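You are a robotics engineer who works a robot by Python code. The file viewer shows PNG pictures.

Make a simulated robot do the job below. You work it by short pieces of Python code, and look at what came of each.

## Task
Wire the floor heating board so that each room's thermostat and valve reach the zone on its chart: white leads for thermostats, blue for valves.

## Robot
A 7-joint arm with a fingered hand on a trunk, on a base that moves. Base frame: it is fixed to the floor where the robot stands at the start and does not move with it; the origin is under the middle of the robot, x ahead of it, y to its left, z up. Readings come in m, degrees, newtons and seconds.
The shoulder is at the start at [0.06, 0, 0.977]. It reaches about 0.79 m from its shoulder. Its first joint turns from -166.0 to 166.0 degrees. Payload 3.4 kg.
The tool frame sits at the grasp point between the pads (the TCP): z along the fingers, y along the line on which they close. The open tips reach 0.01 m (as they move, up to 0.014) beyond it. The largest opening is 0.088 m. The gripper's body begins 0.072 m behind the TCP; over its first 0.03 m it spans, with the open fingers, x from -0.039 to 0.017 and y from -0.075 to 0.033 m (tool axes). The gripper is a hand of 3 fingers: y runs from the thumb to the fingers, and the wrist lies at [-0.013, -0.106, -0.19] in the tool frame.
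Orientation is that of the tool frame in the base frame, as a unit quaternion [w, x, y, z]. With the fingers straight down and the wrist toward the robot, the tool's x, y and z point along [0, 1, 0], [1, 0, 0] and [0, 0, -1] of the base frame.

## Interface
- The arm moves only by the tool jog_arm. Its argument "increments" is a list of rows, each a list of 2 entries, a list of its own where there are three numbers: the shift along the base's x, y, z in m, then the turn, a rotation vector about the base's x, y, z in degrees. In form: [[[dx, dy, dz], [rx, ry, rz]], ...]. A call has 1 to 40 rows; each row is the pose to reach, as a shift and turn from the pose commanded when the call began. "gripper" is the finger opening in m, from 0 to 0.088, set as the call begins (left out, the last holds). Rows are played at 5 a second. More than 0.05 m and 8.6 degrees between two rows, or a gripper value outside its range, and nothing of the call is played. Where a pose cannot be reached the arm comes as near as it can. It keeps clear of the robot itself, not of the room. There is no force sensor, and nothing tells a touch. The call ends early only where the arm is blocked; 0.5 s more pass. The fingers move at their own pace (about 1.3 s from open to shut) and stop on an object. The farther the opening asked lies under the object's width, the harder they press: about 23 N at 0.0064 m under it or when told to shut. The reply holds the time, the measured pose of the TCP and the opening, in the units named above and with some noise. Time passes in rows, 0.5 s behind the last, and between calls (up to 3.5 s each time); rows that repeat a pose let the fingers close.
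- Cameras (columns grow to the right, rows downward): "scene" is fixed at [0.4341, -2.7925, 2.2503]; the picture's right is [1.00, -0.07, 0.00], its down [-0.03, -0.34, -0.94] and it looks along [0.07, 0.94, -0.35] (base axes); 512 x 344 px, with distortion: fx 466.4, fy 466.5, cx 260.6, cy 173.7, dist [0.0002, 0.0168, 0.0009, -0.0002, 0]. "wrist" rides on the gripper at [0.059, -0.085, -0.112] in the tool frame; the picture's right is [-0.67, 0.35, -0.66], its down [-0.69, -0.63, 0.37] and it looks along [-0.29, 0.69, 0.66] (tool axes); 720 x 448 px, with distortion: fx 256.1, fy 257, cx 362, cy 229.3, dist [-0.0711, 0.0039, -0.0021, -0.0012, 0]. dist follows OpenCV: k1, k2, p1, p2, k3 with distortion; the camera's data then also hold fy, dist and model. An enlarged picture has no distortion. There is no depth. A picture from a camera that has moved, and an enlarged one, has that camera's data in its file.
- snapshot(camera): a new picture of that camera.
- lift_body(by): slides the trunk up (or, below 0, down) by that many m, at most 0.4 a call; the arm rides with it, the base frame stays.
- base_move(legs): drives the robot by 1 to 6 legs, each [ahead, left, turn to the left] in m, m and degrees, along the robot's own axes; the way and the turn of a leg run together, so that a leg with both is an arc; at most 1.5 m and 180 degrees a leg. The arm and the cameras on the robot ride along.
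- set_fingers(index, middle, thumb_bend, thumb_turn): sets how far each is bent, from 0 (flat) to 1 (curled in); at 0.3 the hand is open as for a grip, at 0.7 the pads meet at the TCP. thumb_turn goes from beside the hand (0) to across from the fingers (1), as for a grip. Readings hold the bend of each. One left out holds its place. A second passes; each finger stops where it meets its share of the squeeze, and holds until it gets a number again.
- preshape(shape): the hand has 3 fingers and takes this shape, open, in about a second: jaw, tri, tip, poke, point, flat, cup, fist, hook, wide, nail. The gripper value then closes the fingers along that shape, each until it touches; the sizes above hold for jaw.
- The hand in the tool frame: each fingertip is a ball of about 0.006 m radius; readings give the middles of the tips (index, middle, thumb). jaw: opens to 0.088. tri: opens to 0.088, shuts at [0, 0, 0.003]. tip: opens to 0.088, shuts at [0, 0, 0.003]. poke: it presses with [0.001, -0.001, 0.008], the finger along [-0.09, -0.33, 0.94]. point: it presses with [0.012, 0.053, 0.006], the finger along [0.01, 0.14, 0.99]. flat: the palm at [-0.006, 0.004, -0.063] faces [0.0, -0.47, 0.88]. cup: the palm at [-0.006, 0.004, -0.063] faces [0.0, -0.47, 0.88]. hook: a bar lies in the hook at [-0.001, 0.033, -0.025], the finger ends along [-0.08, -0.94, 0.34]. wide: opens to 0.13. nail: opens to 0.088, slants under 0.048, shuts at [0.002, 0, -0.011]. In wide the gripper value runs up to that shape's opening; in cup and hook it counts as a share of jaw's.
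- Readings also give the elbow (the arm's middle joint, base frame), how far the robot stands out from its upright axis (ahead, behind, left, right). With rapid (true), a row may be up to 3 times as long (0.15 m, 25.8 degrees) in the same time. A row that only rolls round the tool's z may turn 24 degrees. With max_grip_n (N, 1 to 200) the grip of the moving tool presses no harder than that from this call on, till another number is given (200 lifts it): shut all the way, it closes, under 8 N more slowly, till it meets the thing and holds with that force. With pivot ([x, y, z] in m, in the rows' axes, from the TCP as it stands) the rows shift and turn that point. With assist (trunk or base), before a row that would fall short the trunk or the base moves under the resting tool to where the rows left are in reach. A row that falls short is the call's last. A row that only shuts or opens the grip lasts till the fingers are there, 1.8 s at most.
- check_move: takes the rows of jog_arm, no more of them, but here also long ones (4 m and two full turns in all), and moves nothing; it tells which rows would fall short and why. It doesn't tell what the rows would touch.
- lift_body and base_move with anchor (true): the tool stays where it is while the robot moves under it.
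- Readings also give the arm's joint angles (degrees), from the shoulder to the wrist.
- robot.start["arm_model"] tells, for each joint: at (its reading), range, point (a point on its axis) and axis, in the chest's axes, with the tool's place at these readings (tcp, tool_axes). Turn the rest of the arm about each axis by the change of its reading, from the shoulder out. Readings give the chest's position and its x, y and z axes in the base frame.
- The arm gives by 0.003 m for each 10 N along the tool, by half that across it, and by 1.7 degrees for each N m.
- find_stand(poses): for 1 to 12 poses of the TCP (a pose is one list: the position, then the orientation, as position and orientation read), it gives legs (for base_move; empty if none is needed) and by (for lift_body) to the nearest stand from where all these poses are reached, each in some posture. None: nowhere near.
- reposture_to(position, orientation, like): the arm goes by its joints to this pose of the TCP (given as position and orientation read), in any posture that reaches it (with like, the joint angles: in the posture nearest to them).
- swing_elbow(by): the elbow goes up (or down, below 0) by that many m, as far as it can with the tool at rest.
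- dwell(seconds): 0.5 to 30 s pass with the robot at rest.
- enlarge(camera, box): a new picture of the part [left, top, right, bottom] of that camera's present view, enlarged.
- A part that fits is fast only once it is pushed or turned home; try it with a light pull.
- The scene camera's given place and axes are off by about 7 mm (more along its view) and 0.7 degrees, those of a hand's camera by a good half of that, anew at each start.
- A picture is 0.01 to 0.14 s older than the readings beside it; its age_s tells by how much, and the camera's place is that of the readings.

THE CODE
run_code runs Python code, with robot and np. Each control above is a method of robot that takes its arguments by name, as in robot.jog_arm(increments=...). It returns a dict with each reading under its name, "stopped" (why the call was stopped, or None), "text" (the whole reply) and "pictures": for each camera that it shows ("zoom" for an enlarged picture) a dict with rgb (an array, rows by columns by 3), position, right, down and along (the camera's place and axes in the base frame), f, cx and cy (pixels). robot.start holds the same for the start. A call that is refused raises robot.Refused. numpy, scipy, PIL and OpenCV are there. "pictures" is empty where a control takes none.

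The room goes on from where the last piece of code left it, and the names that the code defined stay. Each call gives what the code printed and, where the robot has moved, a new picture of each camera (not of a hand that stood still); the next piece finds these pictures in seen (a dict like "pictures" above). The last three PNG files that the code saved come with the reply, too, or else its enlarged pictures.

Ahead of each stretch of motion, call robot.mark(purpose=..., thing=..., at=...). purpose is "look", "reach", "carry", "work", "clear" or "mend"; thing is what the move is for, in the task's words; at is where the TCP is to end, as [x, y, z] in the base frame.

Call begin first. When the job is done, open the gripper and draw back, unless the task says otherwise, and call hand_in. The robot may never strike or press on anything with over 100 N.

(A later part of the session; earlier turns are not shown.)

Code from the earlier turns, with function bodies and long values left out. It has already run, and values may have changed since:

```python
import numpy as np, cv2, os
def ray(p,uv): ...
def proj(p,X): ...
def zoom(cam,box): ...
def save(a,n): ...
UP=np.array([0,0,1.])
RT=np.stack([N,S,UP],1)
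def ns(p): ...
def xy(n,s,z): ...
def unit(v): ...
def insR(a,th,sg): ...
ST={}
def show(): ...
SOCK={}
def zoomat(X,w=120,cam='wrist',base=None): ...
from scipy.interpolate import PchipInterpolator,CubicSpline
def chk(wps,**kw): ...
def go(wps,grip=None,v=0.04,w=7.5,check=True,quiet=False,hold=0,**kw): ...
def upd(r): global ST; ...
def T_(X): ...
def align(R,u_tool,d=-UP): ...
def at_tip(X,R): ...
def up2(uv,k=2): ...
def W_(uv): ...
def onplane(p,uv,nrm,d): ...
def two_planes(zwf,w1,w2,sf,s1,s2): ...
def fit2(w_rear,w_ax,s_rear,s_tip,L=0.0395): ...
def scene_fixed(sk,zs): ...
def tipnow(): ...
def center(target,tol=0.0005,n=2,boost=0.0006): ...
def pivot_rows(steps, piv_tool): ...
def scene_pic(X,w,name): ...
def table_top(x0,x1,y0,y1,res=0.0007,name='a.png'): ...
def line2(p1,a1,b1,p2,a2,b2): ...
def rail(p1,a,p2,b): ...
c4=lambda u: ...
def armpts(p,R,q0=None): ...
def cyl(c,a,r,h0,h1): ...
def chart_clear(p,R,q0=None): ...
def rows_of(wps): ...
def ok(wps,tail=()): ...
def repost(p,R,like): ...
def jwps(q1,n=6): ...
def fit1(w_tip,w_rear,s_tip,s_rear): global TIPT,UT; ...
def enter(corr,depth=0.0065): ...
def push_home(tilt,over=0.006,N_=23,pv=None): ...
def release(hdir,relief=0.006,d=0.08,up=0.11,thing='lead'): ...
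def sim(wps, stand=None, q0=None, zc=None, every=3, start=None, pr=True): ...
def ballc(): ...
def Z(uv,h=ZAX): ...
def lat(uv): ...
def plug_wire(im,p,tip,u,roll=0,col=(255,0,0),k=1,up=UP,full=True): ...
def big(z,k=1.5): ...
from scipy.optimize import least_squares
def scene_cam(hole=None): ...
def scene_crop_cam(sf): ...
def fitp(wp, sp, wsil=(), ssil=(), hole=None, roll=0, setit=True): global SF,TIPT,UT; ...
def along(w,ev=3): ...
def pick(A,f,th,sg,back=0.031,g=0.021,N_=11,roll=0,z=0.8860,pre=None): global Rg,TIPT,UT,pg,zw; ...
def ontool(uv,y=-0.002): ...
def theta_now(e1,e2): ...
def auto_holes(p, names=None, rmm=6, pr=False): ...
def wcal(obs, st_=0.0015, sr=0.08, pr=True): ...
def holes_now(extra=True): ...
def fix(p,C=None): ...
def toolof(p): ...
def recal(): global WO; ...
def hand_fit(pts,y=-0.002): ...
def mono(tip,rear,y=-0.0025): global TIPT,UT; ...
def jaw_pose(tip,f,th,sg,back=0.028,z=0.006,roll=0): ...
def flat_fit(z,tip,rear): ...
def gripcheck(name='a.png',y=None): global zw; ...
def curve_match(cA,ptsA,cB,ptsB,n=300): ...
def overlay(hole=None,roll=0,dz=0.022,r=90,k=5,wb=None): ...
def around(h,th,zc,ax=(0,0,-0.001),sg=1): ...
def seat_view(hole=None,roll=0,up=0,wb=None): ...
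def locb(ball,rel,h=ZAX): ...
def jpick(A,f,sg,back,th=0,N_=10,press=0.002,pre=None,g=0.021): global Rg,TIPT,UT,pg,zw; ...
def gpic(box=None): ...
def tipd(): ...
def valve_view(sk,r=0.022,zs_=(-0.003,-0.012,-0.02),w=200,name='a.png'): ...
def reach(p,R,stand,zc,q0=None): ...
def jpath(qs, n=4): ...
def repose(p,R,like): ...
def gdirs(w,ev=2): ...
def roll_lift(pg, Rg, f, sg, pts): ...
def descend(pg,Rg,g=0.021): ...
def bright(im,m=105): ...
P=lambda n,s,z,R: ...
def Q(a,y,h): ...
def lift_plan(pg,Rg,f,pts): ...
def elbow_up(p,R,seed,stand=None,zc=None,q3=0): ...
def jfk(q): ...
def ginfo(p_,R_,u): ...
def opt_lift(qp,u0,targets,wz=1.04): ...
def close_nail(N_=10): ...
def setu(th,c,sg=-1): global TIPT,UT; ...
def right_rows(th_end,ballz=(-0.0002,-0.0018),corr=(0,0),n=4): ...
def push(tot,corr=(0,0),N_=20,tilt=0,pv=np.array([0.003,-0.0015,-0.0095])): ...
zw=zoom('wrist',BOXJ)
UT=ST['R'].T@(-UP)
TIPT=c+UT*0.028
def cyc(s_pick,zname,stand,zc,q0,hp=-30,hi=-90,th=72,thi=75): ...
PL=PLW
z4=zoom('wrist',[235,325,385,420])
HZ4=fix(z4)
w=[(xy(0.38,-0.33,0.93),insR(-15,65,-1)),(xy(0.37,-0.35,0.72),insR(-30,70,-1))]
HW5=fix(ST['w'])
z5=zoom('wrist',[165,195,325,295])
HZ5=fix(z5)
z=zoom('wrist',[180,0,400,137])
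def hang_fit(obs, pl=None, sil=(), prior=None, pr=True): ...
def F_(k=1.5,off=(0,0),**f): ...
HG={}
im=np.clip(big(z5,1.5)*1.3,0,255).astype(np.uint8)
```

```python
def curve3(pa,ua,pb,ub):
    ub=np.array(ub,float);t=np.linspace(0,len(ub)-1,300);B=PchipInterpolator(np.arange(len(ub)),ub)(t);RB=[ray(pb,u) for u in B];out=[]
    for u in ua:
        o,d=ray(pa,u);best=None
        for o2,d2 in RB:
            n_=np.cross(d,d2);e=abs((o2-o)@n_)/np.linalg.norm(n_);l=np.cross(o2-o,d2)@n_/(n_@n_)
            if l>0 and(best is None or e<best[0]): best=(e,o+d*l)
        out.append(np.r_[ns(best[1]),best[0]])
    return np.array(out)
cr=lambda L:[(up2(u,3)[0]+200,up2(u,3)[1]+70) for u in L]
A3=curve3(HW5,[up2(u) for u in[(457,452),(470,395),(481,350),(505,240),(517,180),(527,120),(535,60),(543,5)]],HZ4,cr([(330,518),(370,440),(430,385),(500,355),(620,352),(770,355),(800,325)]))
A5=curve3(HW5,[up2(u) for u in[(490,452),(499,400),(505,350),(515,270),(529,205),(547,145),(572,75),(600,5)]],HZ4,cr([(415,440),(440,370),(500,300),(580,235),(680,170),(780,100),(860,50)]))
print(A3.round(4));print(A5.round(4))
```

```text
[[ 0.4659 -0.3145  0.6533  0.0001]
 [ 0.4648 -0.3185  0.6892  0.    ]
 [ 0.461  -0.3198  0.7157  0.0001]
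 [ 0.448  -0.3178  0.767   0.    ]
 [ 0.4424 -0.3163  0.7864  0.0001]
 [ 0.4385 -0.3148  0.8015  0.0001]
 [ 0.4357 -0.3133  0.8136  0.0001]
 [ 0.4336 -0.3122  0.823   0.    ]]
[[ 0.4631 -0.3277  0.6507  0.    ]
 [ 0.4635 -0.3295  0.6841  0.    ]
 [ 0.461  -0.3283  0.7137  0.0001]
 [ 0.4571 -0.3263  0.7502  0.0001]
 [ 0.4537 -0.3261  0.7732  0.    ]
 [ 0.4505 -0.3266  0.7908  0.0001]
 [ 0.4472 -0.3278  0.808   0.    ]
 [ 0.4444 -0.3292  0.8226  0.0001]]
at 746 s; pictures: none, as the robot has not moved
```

```python
BOXH=[270,200,414,290]
def hpic(box=None,g=1.3,name='a.png',wires=()):
    global zw,ZW
    zw=zoom('wrist',BOXH if box is None else box);ZW=fix(zw);ST['p'],ST['R']=toolof(zw);im=np.clip(big(zw)*g,0,255).astype(np.uint8)
    for C,u in wires: plug_wire(im,ZW,C+u*(PL['pin']+0.013),u,k=1.5)
    save(im,name);return ZW
C,u=HG['T3'];Rg=insR(-25,70,-1);pg=C-Rg@np.array([-0.002,0.007,0.004])
w=[(pg+xy(-0.045,-0.003,0.045),Rg),(pg+xy(-0.024,-0.001,0.030),Rg)]
go(w,grip=0.026)
hpic([230,170,430,295],wires=[HG['T3'],HG['T5']]);print(T_(C),T_(HG['T5'][0]))
```

```text
t 750.5 stop None tcp ns [ 0.436  -0.3088  0.6647] gap 0.0256 q [42.2, 76.3, 25.6, 107.7, 28.1, -50.7, -1.3] elbow [ 0.23 -0.34  1.12] base [-0.034 -0.175] -0.2
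  tips [[0.0048, 0.0184, 0.0042], [-0.0086, 0.0186, 0.003], [-0.0001, -0.0189, 0.0029]] bend [0.58, 0.58, 0.58, 1.0] out [0.493, 0.279, 0.262, 0.266]
  err mm [ 0.   0.6 -1.6] deg [0.27 0.22 0.28] rows 5
[ 8.9 17.  38. ] [ 3.6 29.  39.8]
at 751 s; pictures: scene, wrist, a.png
```

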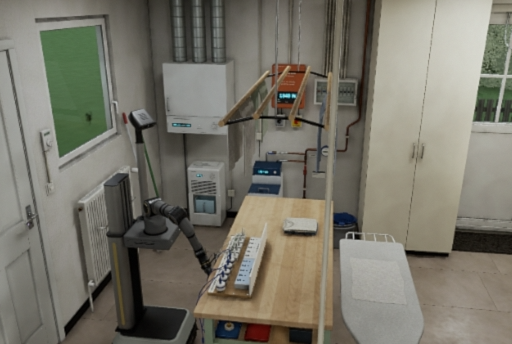

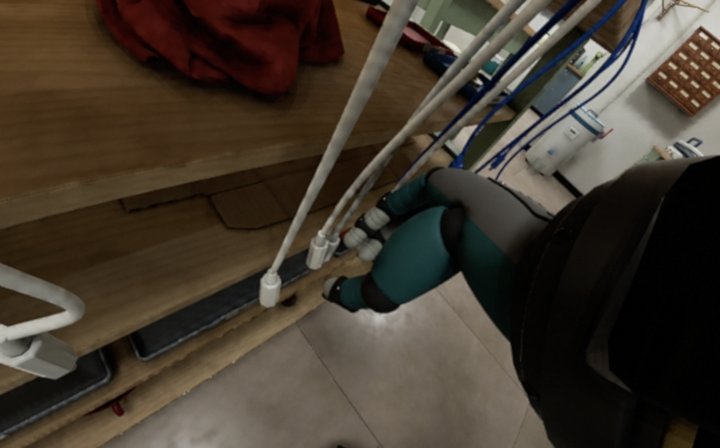

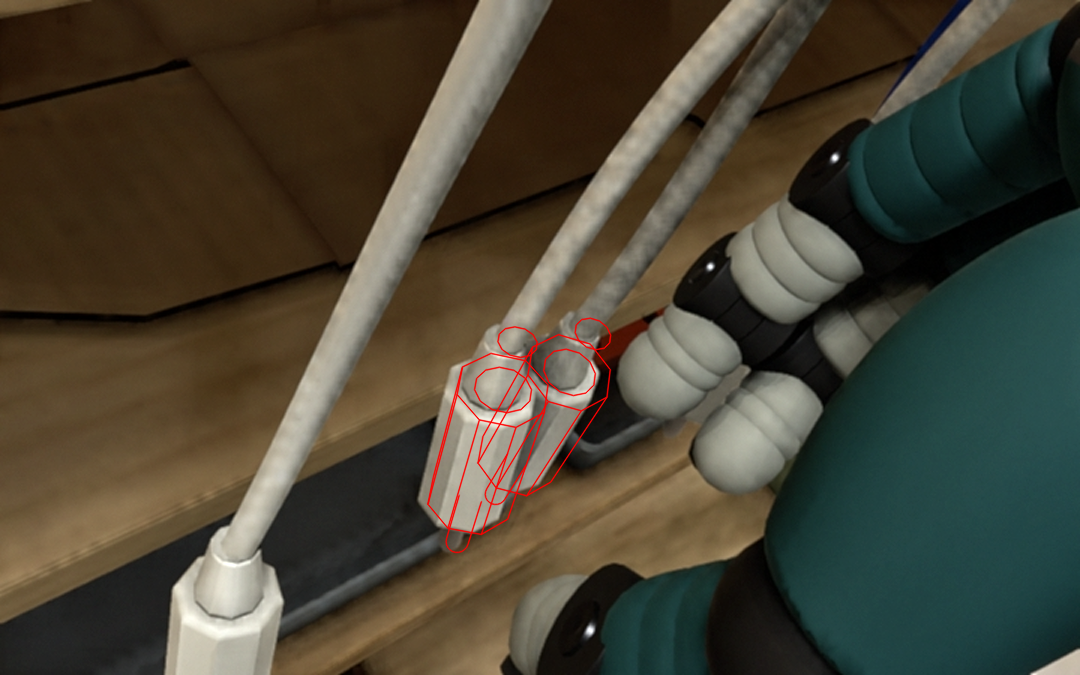

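```python
pg=pg+xy(0.001,0,0)
for t in ST['fingertips']: print(ns(pg+Rg@np.array(t)).round(4))
go([(pg+xy(-0.004,-0.001,0.028),Rg),(pg+xy(0.002,-0.001,0.016),Rg),(pg+xy(0,-0.002,0),Rg)],v=0.012)
hpic([260,185,420,285],wires=[HG['T3']]);print(T_(C),T_(HG['T5'][0]))
```

```text
[ 0.4741 -0.3225  0.634 ]
[ 0.4624 -0.3282  0.6306]
[ 0.4538 -0.2909  0.6336]
t 755.9 stop None tcp ns [ 0.4619 -0.3099  0.638 ] gap 0.0257 q [39.3, 83.7, 25.3, 96.6, 28.6, -48.7, -3.3] elbow [ 0.24 -0.33  1.09] base [-0.034 -0.175] -0.2
  tips [[0.0048, 0.0184, 0.0042], [-0.0086, 0.0186, 0.003], [-0.0001, -0.0199, 0.0018]] bend [0.58, 0.58, 0.58, 1.0] out [0.519, 0.279, 0.262, 0.266]
  err mm [0.9 0.4 1.6] deg [-0.27 -0.24  0.17] rows 7
[-3.6  4.7  5.2] [-8.9 16.7  7. ]
at 756 s; pictures: scene, wrist, a.png
```

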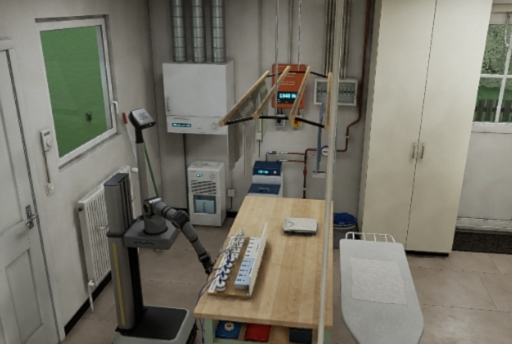

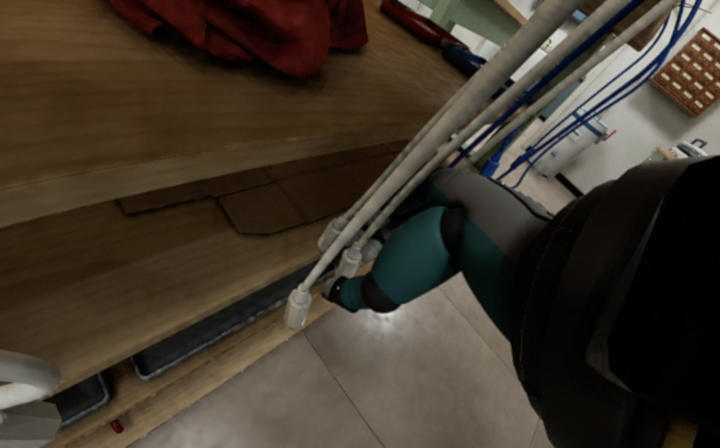

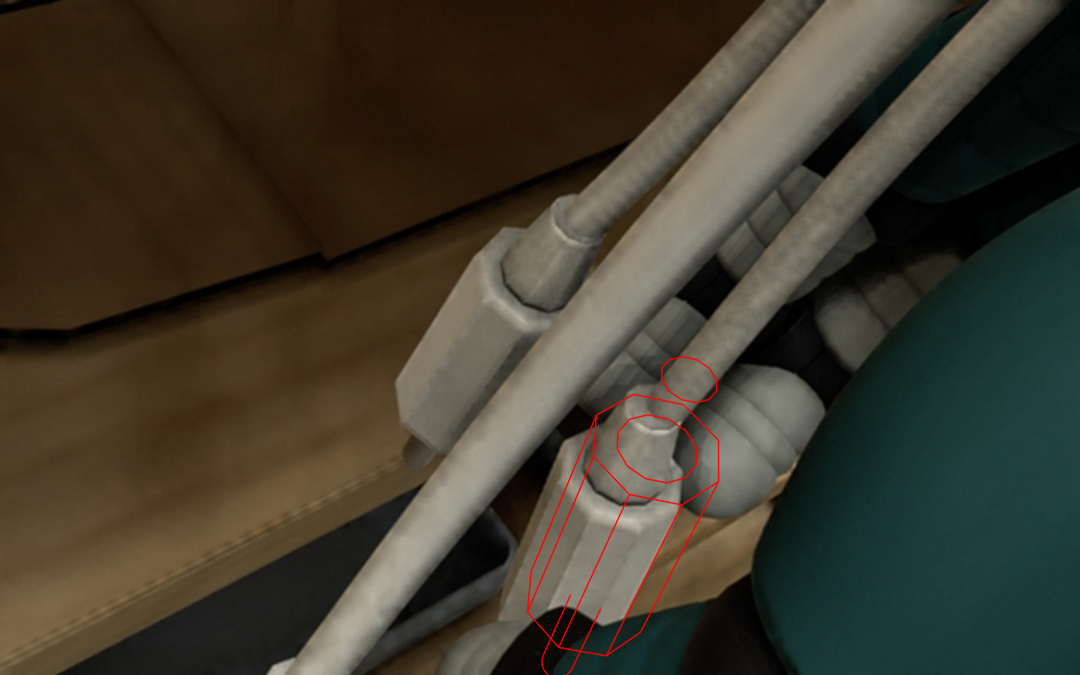

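```python
C2,u2=hang_fit([(ZW,F_(rel=(652,408),rear=(627,470)),0.0002)],sil=[(ZW,[W_((540,505)),W_((520,560)),W_((668,540)),W_((640,600))])],prior=(C+[0,0,-0.0005],np.array([0.01,0.01,0.001])))
print(T_(C2),ST['R'].T@u2)
hpic([260,215,420,315],wires=[(C2,u2)]);
```

```text
C [ 0.4627 -0.3121  0.6315] u [-0.1  -0.11 -0.99] sd [0.4 0.9 1. ] [0.01 0.03 0.01] cost 0.4
[-2.4  2.3  6.1] [-0.466   0.0512  0.8833]
at 759 s; pictures: a.png
```

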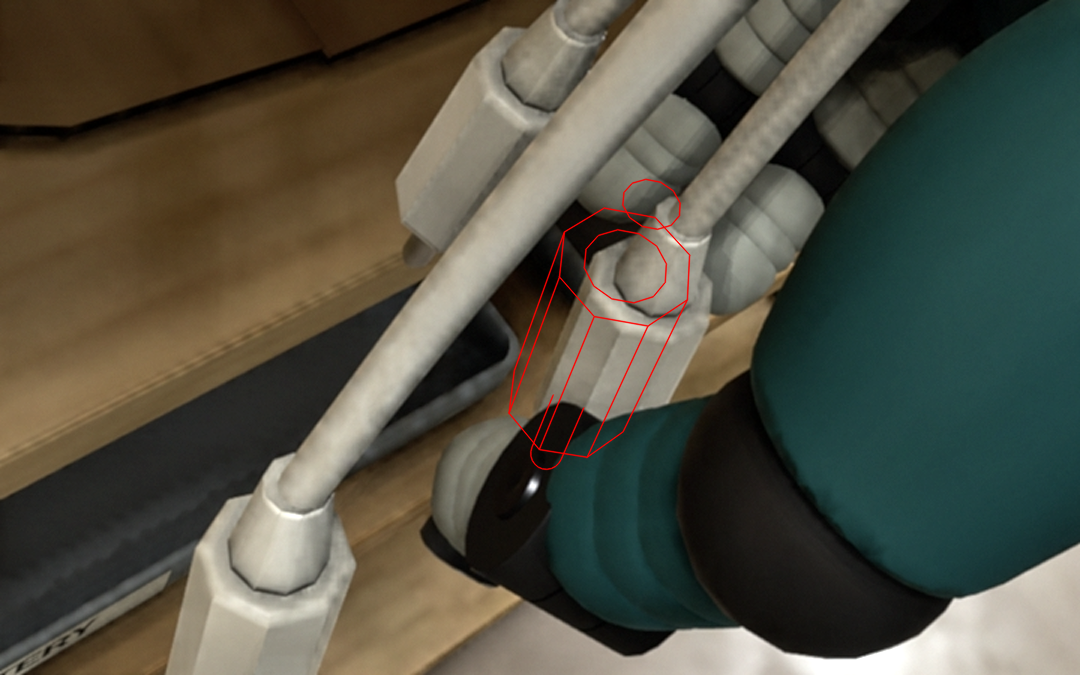

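```python
d=xy(0,-0.001,-0.0025).tolist()
upd(robot.jog_arm(increments=[[d,[0,0,0]]]*4,gripper=0.0,max_grip_n=8));show()
hpic([270,215,414,305],g=1.5);s=zoomat(ST['p'],60,'scene');save(big(s,2),'b.png')
```

```text
t 764.3 stop None tcp ns [ 0.4608 -0.3112  0.6345] gap 0.0045 q [39.2, 84.2, 25.1, 96.0, 28.3, -48.5, -3.2] elbow [ 0.24 -0.33  1.09] base [-0.034 -0.175] -0.2
  tips [[0.0049, 0.0027, 0.0029], [-0.0087, 0.0078, 0.0033], [0.0004, -0.0111, 0.0021]] bend [0.71, 0.68, 0.66, 1.0] out [0.511, 0.279, 0.262, 0.266]
at 765 s; pictures: scene, wrist, a.png, b.png
```

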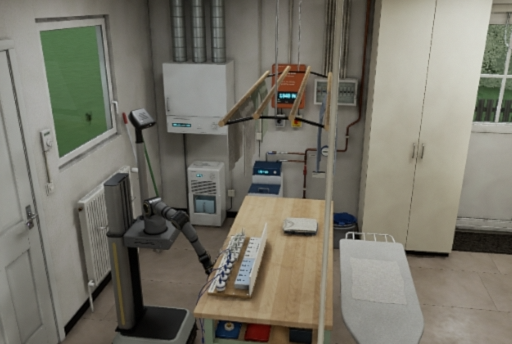

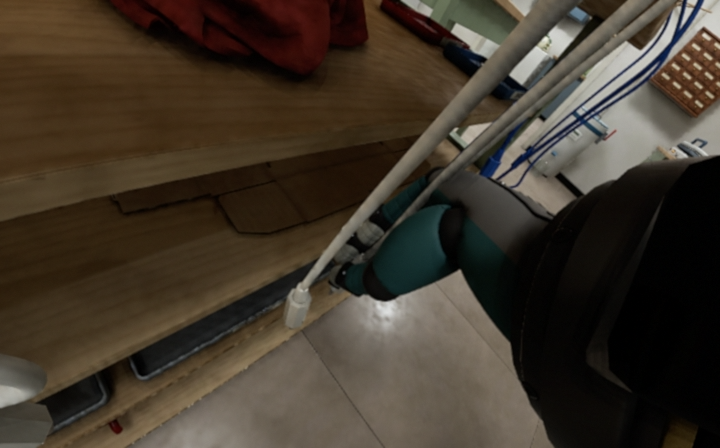

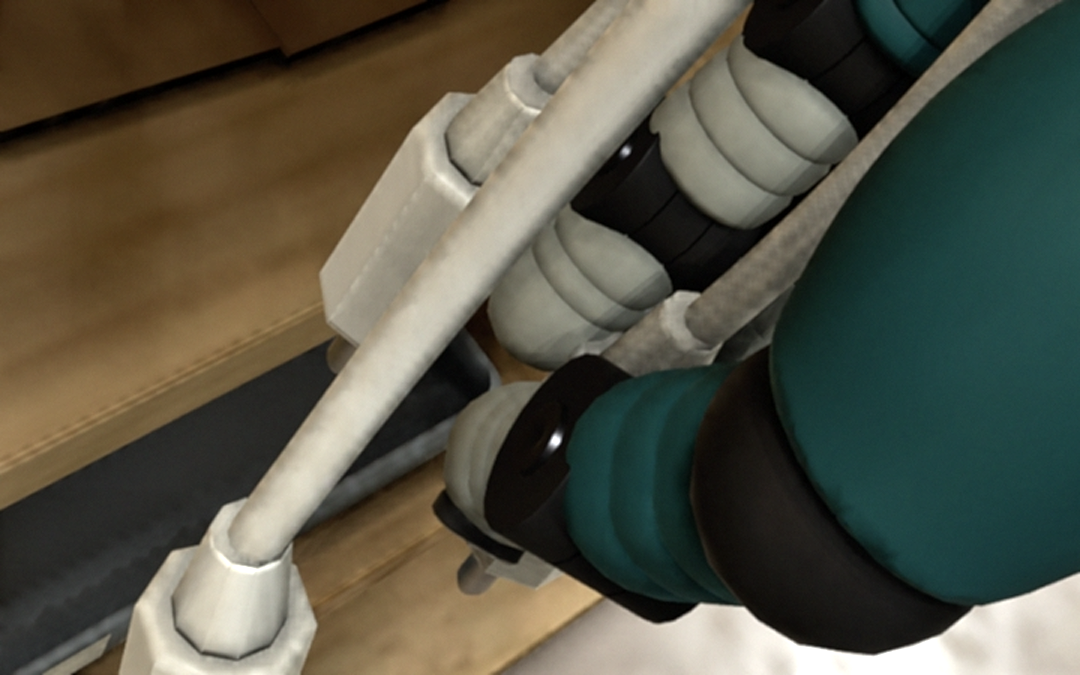

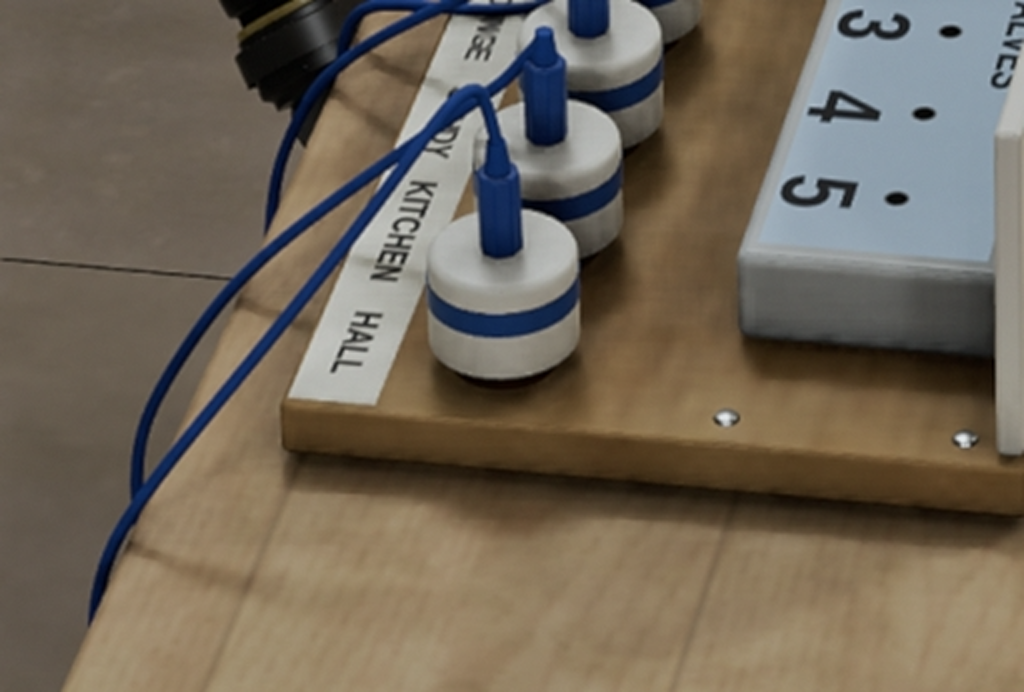

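```python
def held_fit(f,sil=(),c0=None,sd=(0.0015,0.001,0.003),setit=True):
    global UT,TIPT
    t=np.array(ST['fingertips']);c0=np.array([-0.003,(t[2,1]+(t[0,1]+t[1,1])/2)/2+0.001,0.004]) if c0 is None else np.array(c0)
    D=dict(ball=PL['rp'],front=PL['pin'],rear=PL['pin']+PL['body'],rel=PL['pin']+PL['body']+PL['rel']);cc=PL['pin']+0.013
    O=[((ST['R'].T@(ray(ZW,uv)[0]-ST['p']),ST['R'].T@ray(ZW,uv)[1]),D[k]-cc) for k,uv in f.items()]
    def res(x):
        C=x[:3];u=unit(x[3:]);A=C+u*(0.003-C[2])/u[2];out=[(np.linalg.norm(x[3:])-1)*100,u[1]/0.1,(u[0]+0.25)/0.3,(A[0]-c0[0])/sd[0],(A[1]-c0[1])/sd[1],(C[2]-c0[2])/sd[2]]
        for (o,d),dd in O: v=C-u*dd-o;out+=list((v-d*(v@d))/0.0002)
        return np.array(out)
    r=least_squares(res,np.r_[c0,-0.3,0,0.95],x_scale=[1e-3]*3+[0.03]*3);C=r.x[:3];u=unit(r.x[3:]);cov=np.linalg.inv(r.jac.T@r.jac)
    print('C tool',(C*1e3).round(1),'u',u.round(3),'th',np.degrees(np.arctan2(u[2],-u[0])).round(1),'sd',(np.sqrt(np.diag(cov))*[1e3,1e3,1e3,1,1,1]).round(2),'cost',round(r.cost,1))
    if setit: UT=u;TIPT=C+u*cc
    save(plug_wire(np.clip(big(zw)*1.4,0,255).astype(np.uint8),ZW,ST['p']+ST['R']@(C+u*cc),ST['R']@u,k=1.5),'a.png')
held_fit(F_(rel=(697,322),ball=(474,577)))
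def insH(h,u=None):
    u=UT if u is None else u;return align(insR(h,np.degrees(np.arctan2(u[2],-u[0])),-1),u)
sk=SOCK['ZT1'];Ri=insH(-85);ph=at_tip(sk+[0,0,0.03],Ri)
w=[(xy(0.41,-0.315,0.69),Rg),(xy(0.385,-0.33,0.88),insR(-30,70,-1)),(xy(0.46,-0.33,1.09),insR(-55,72,-1)),(xy(0.60,-0.26,1.13),insH(-80)),(ph+[0,0,0.04],Ri),(ph,Ri)]
sim(w,every=3);chk(w)
```

```text
C tool [-6.3 -2.9  8.2] u [-0.304 -0.047  0.952] th 72.3 sd [0.57 0.83 1.11 0.01 0.01 0.01] cost 2.0
0 [ 41.  82.  25. 100.  27. -50.  -2.] err 0.000 elb [ 0.23 -0.34  1.1 ] wr [ 0.34 -0.25  0.82]
3 [ 49.  62.  27. 125.  26. -51.   0.] err 0.000 elb [ 0.2  -0.35  1.19] wr [ 0.28 -0.26  0.91]
6 [ 57.  31.  35. 139.  35. -34.  -4.] err 0.000 elb [ 0.13 -0.3   1.3 ] wr [ 0.27 -0.27  1.02]
9 [ 43.   3.  16. 137.  61.  -1. -31.] err 0.001 elb [ 0.07 -0.2   1.35] wr [ 0.27 -0.3   1.14]
12 [ 40.  -0.  13. 116.  18.  25.   4.] err 0.000 elb [ 0.06 -0.19  1.35] wr [ 0.32 -0.32  1.25]
15 [34. 17. 17. 87. 16. 38. -3.] err 0.000 elb [ 0.12 -0.23  1.33] wr [ 0.42 -0.32  1.3 ]
18 [23. 38. 18. 59.  8. 44. -3.] err 0.000 elb [ 0.2  -0.24  1.28] wr [ 0.51 -0.28  1.28]
21 [20. 49. 19. 60.  8. 34. -7.] err 0.000 elb [ 0.24 -0.24  1.24] wr [ 0.54 -0.26  1.18]
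22 [20. 50. 20. 61.  8. 32. -8.] err 0.000 elb [ 0.24 -0.24  1.24] wr [ 0.54 -0.26  1.17]
23 every row is in reach
fingertips at the last pose, as now bent (base frame): [[0.602, -0.335, 0.996], [0.611, -0.35, 0.99], [0.596, -0.336, 0.995]]
at 768 s; pictures: scene, wrist, a.png
```

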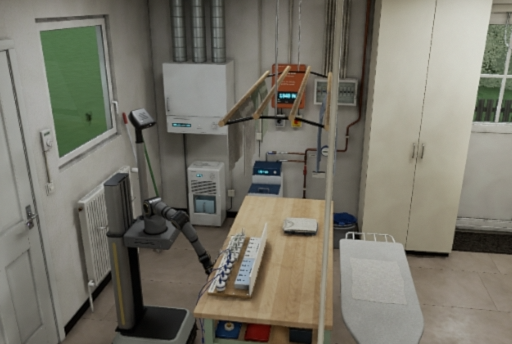

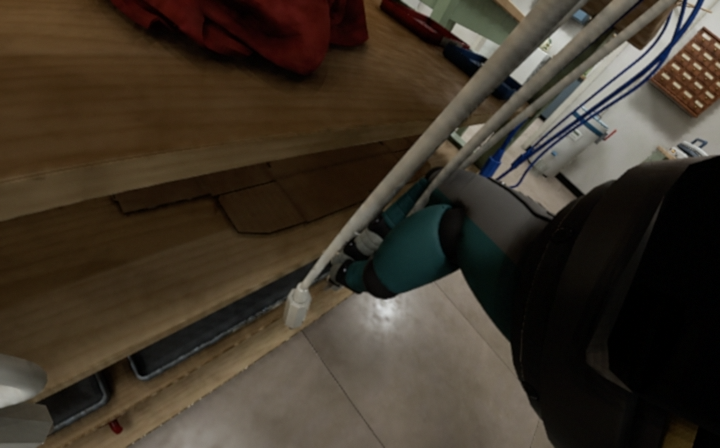

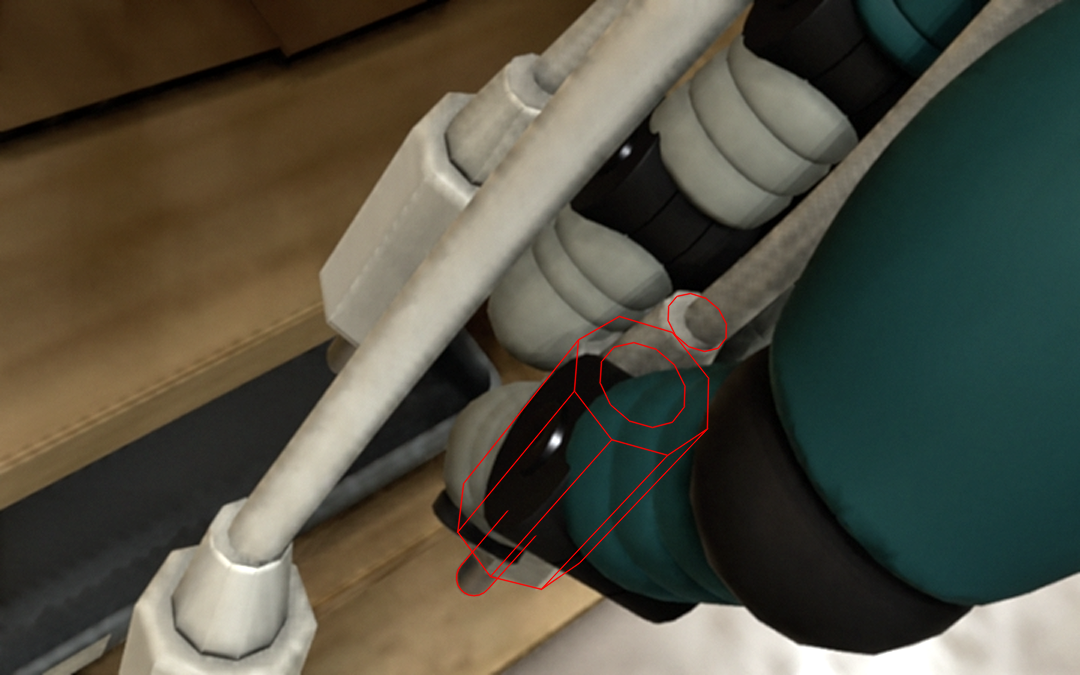

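```python
r=robot.snapshot(camera='wrist');print({k:r[k] for k in r if k in('time_s','fingertips','finger_gap','bend')})
hpic([270,215,414,305],g=1.5);
```

```text
{}
at 772 s; pictures: a.png
```

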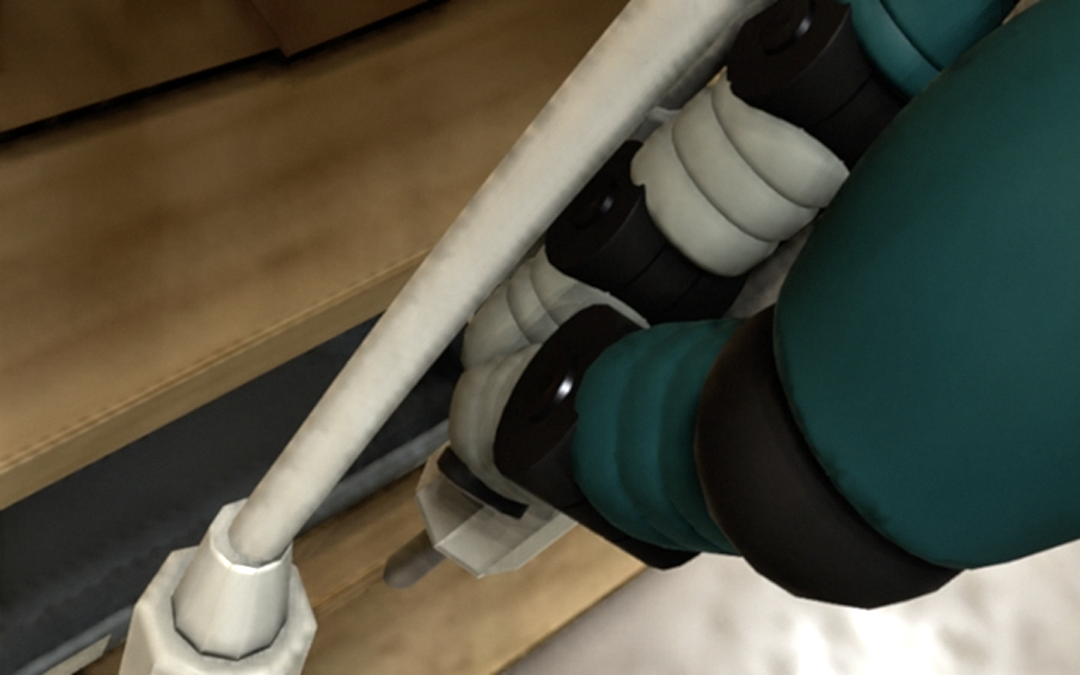

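```python
robot.mark(purpose='mend',thing='free plug of the white lead from the LOUNGE thermostat',at=ST['p'].tolist())
d=(Rg@np.array([-0.0025,0.002,0.002])).tolist()
upd(robot.jog_arm(increments=[[d,[0,0,0]]]*3,gripper=0.024,max_grip_n=25));show()
hpic([270,205,414,295],g=1.5);
```

```text
t 773.0 stop None tcp ns [ 0.4611 -0.3156  0.6329] gap 0.0243 q [39.5, 84.5, 24.8, 95.6, 27.9, -48.2, -3.0] elbow [ 0.24 -0.33  1.09] base [-0.034 -0.175] -0.2
  tips [[0.005, 0.018, 0.0032], [-0.009, 0.0179, 0.0029], [-0.0001, -0.0194, 0.0014]] bend [0.58, 0.59, 0.59, 1.0] out [0.518, 0.279, 0.262, 0.266]
at 773 s; pictures: scene, wrist, a.png
```

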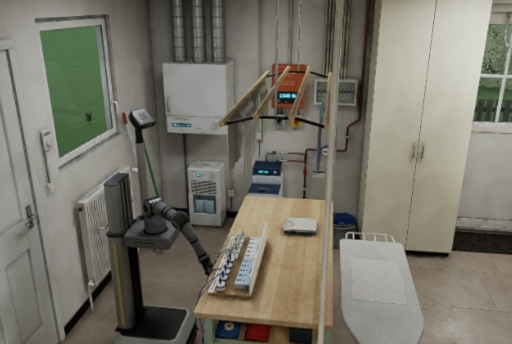

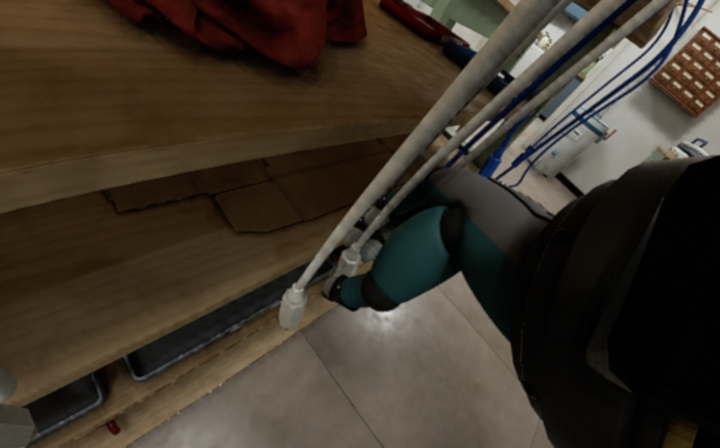

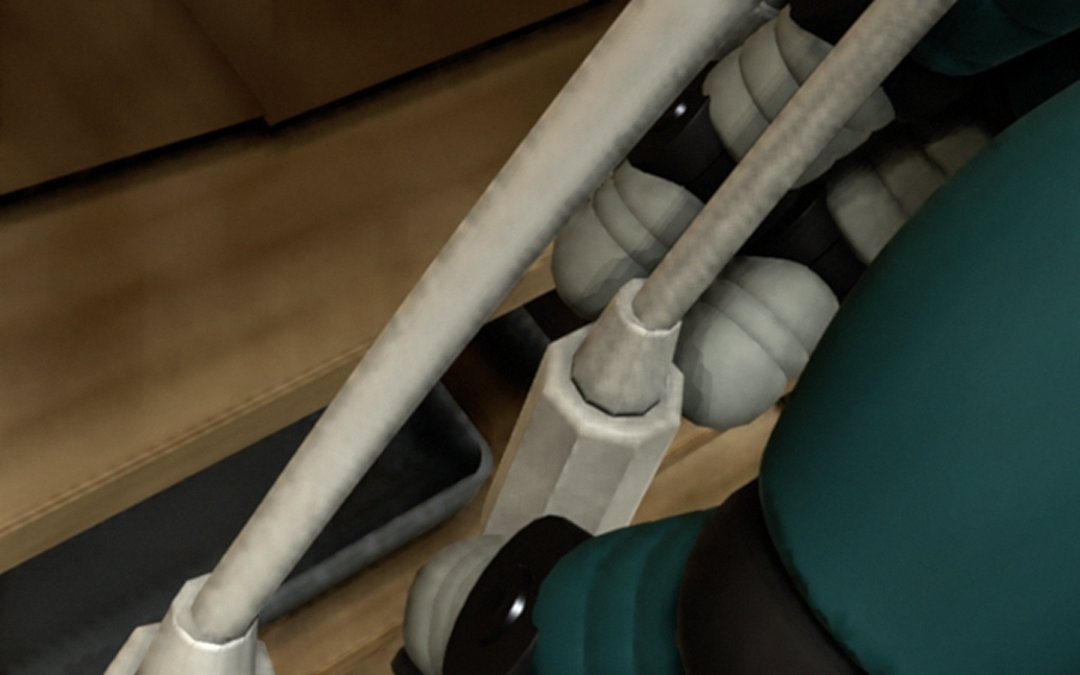

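```python
hpic([285,215,393,282],g=1.6);
for n_,t in zip('imt',ST['fingertips']): print(n_,((proj(ZW,ST['p']+ST['R']@np.array(t))[0]+0.5)*1.5).round())
```

```text
i [672. 256.]
m [812. 392.]
t [508. 736.]
at 777 s; pictures: a.png
```

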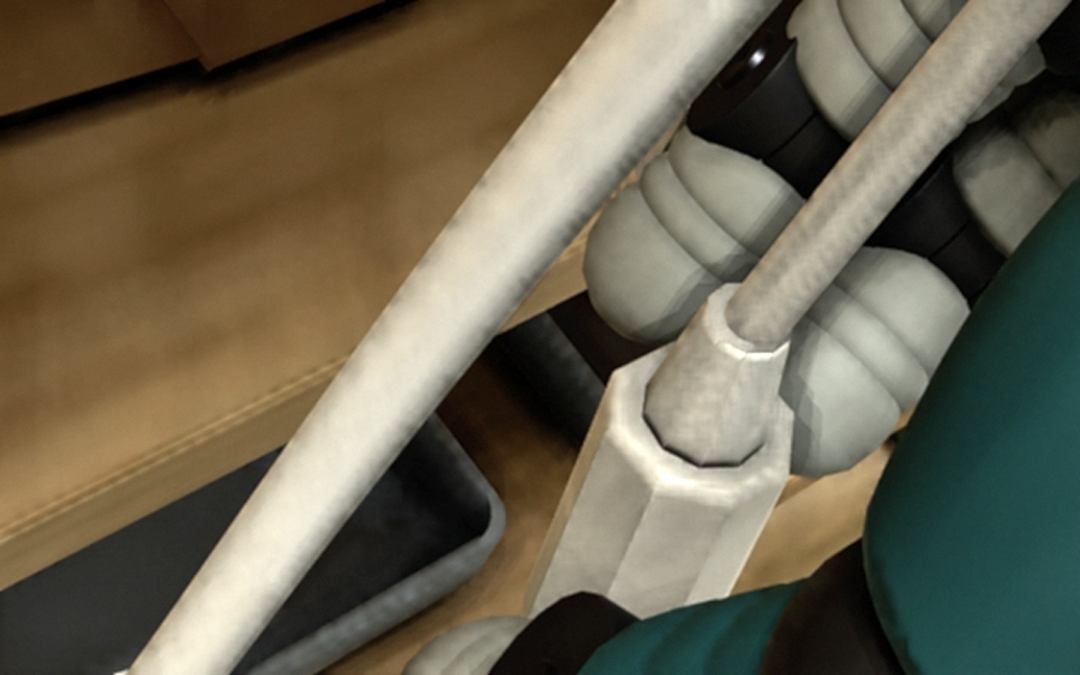

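```python
C2,u2=hang_fit([(ZW,F_(rel=(747,320),rear=(704,415)),0.0002)],sil=[(ZW,[W_((600,400)),W_((528,600)),W_((783,490)),W_((733,592))])],prior=(C+[0,0,-0.0005],np.array([0.01,0.01,0.001])))
ct=T_(C2);ut=ST['R'].T@u2;print(ct,ut,'axis at tips',(ct+ut*(3-ct[2])/ut[2]).round(1))
save(plug_wire(np.clip(big(zw)*1.6,0,255).astype(np.uint8),ZW,C2+u2*0.0265,u2,k=1.5),'a.png')
```

```text
C [ 0.4589 -0.3152  0.6313] u [-0.1  -0.12 -0.99] sd [0.4 0.9 1. ] [0.01 0.03 0.01] cost 0.3
[-2.2 -1.3  0.8] [-0.4723  0.0553  0.8797] axis at tips [-3.4 -1.2  3. ]
at 777 s; pictures: a.png
```

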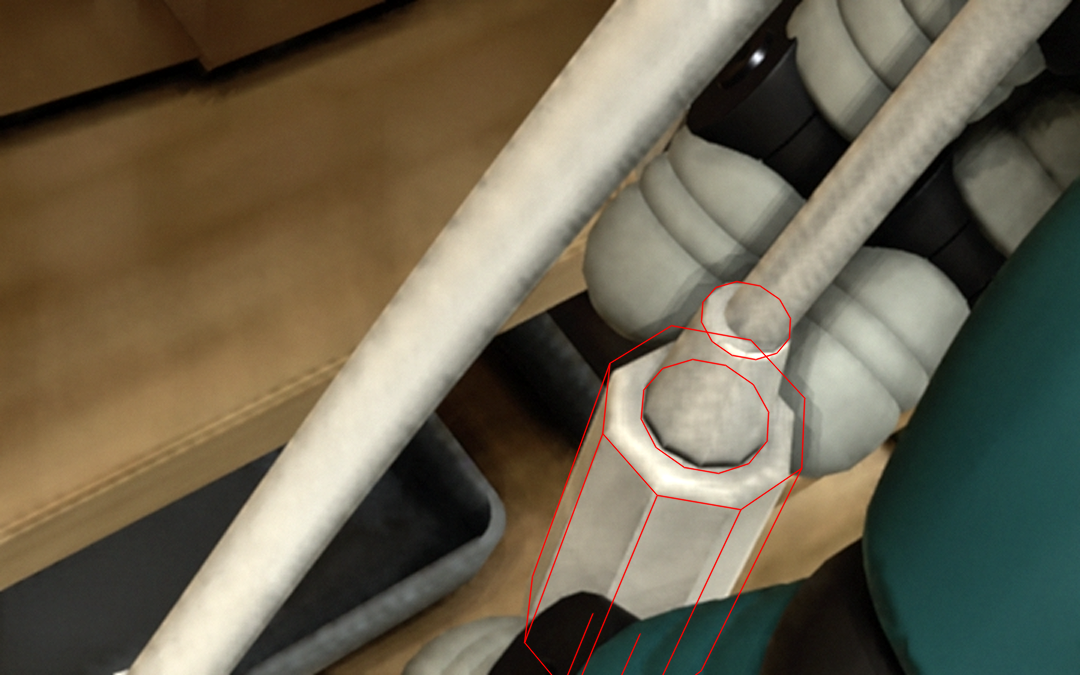

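```python
d=(Rg@np.array([-0.0025,0,0])-u2*0.003).tolist()
upd(robot.jog_arm(increments=[[d,[0,0,0]]]*4));
upd(robot.jog_arm(increments=[[[0,0,0],[0,0,0]]]*2,gripper=0.0075));show()
hpic([270,215,414,305],g=1.5);
```

```text
t 783.0 stop None tcp ns [ 0.4592 -0.3142  0.6339] gap 0.0067 q [39.7, 84.1, 24.8, 96.4, 27.6, -48.4, -2.8] elbow [ 0.24 -0.33  1.09] base [-0.034 -0.175] -0.2
  tips [[0.0051, 0.0041, 0.0026], [-0.0087, 0.011, 0.0029], [0.0012, -0.0085, 0.0019]] bend [0.71, 0.65, 0.67, 1.0] out [0.51, 0.279, 0.262, 0.266]
at 783 s; pictures: scene, wrist, a.png
```

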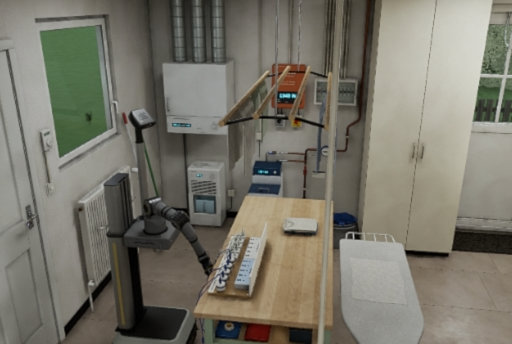

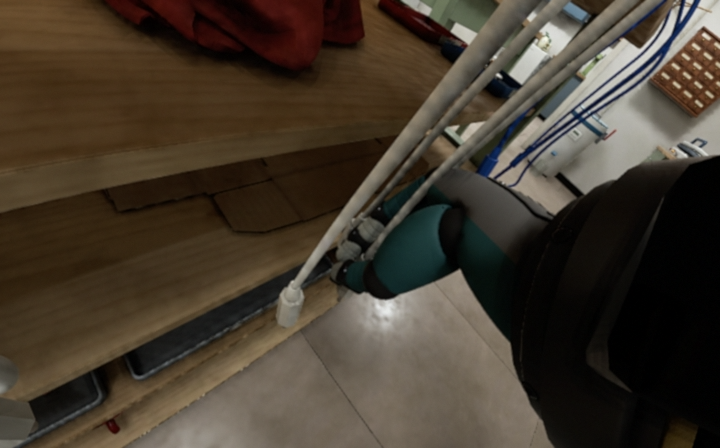

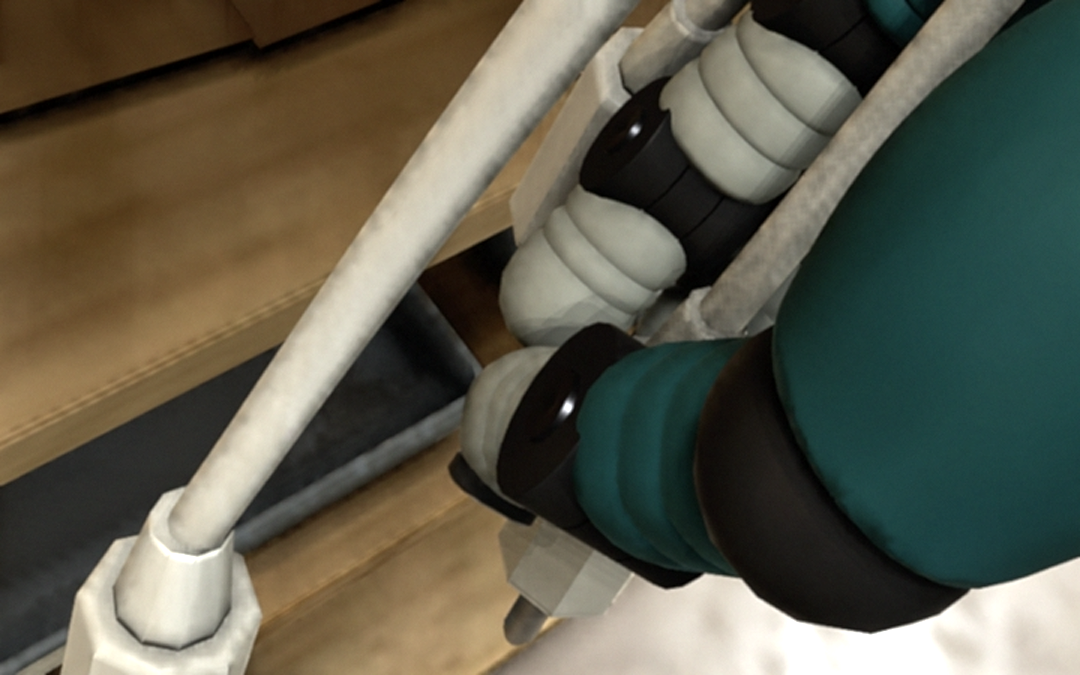

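```python
def sf_(i=None,m=None,t=None):
    kw={k:v for k,v in dict(index=i,middle=m,thumb_bend=t).items() if v is not None}
    r=upd(robot.set_fingers(**kw));print('t',ST['time_s'],'tips mm',(np.array(ST['fingertips'])*1e3).round(1).tolist(),'bend',ST['bend'],'gap',ST['finger_gap']);return r
hpic([270,215,414,305],g=1.5,name='b.png')
r=sf_(0.60,0.60,0.60);print(r['text'][:600])
hpic([285,215,393,282],g=1.6);
```

```text
t 787.9 tips mm [[5.0, 15.5, 4.5], [-9.2, 17.5, 4.1], [-1.1, -19.0, 2.5]] bend [0.6, 0.59, 0.6, 1.0] gap 0.0204
time_s: 787.9
position: [0.383, -0.4035, 0.6339]
orientation: [-0.016, 0.978, 0.111, 0.174]
finger_gap: 0.0204
shape: fingers
bend: [0.6, 0.59, 0.6, 1.0]
fingertips: [[0.005, 0.0155, 0.0045], [-0.0092, 0.0175, 0.0041], [-0.0011, -0.019, 0.0025]]
joint angles: [39.7, 84.1, 24.8, 96.4, 27.6, -48.4, -2.8]
elbow: [0.1611, -0.3749, 1.0884]
trunk travel left (down, up): [-0.564, 0.026]
robot x, y, heading: [-0.0702, -0.1637, -12.4]
stands out: [0.515, 0.279, 0.262, 0.266]
chest position: [-0.0685, -0.163, 1.0935]
chest axes: [[0.9766, -0.2151, 0.0001], [0.2151, 0.9766, -0.0002], [-0.0001, 0.0002, 1.
at 788 s; pictures: scene, wrist, b.png, a.png
```

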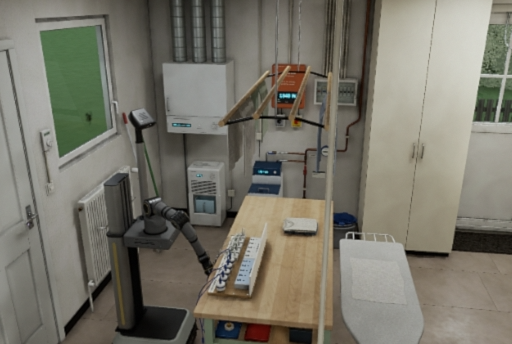

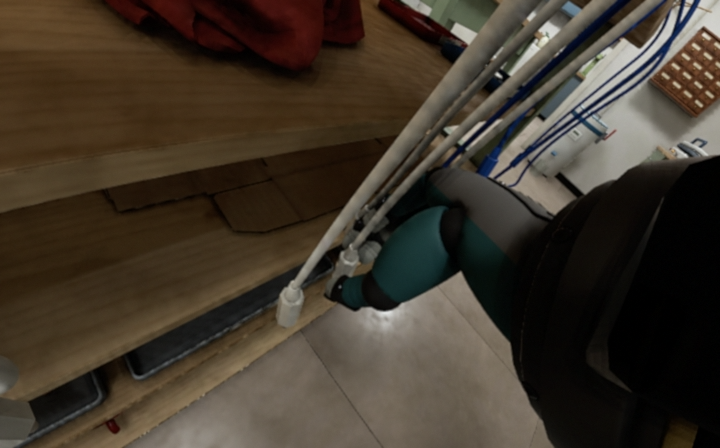

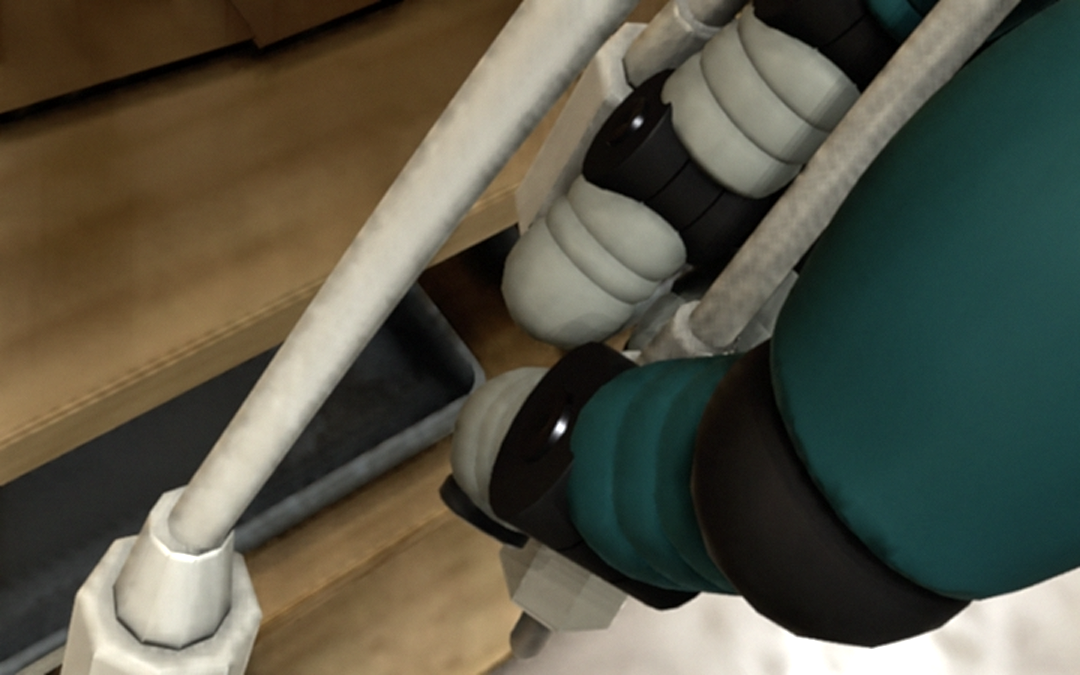

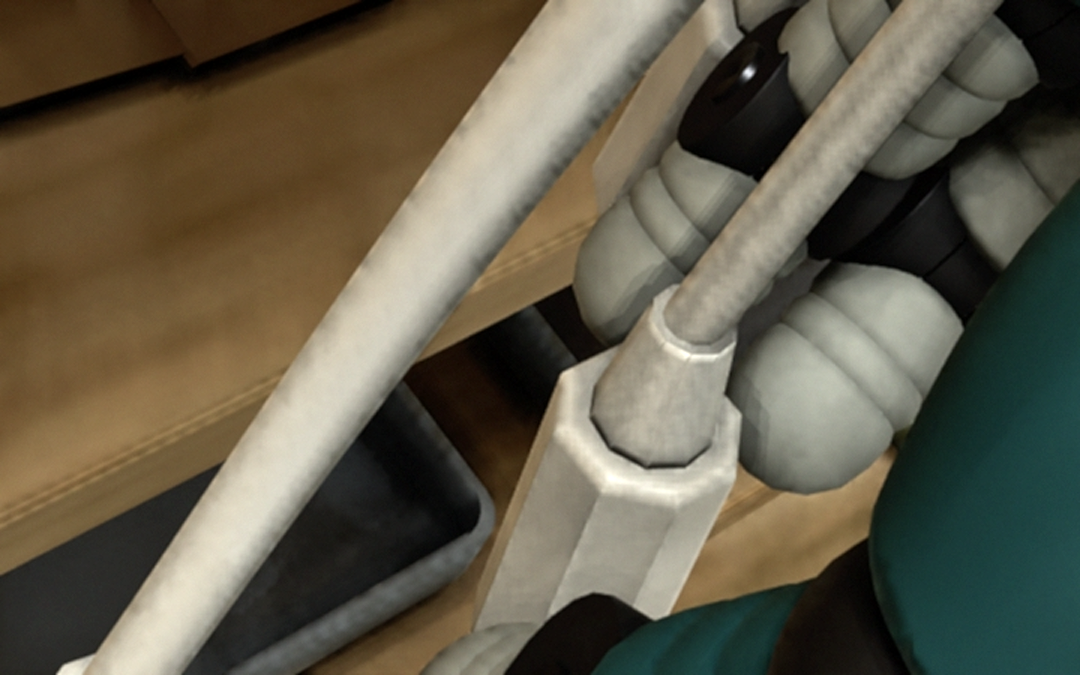

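```python
r=sf_(0.67,0.70,0.675)
hpic([270,215,414,305],g=1.5);
```

```text
t 792.8 tips mm [[5.5, 8.4, 2.8], [-10.4, 5.6, 1.2], [0.9, -11.2, 2.2]] bend [0.68, 0.7, 0.66, 1.0] gap 0.0056
at 793 s; pictures: scene, wrist, a.png
```

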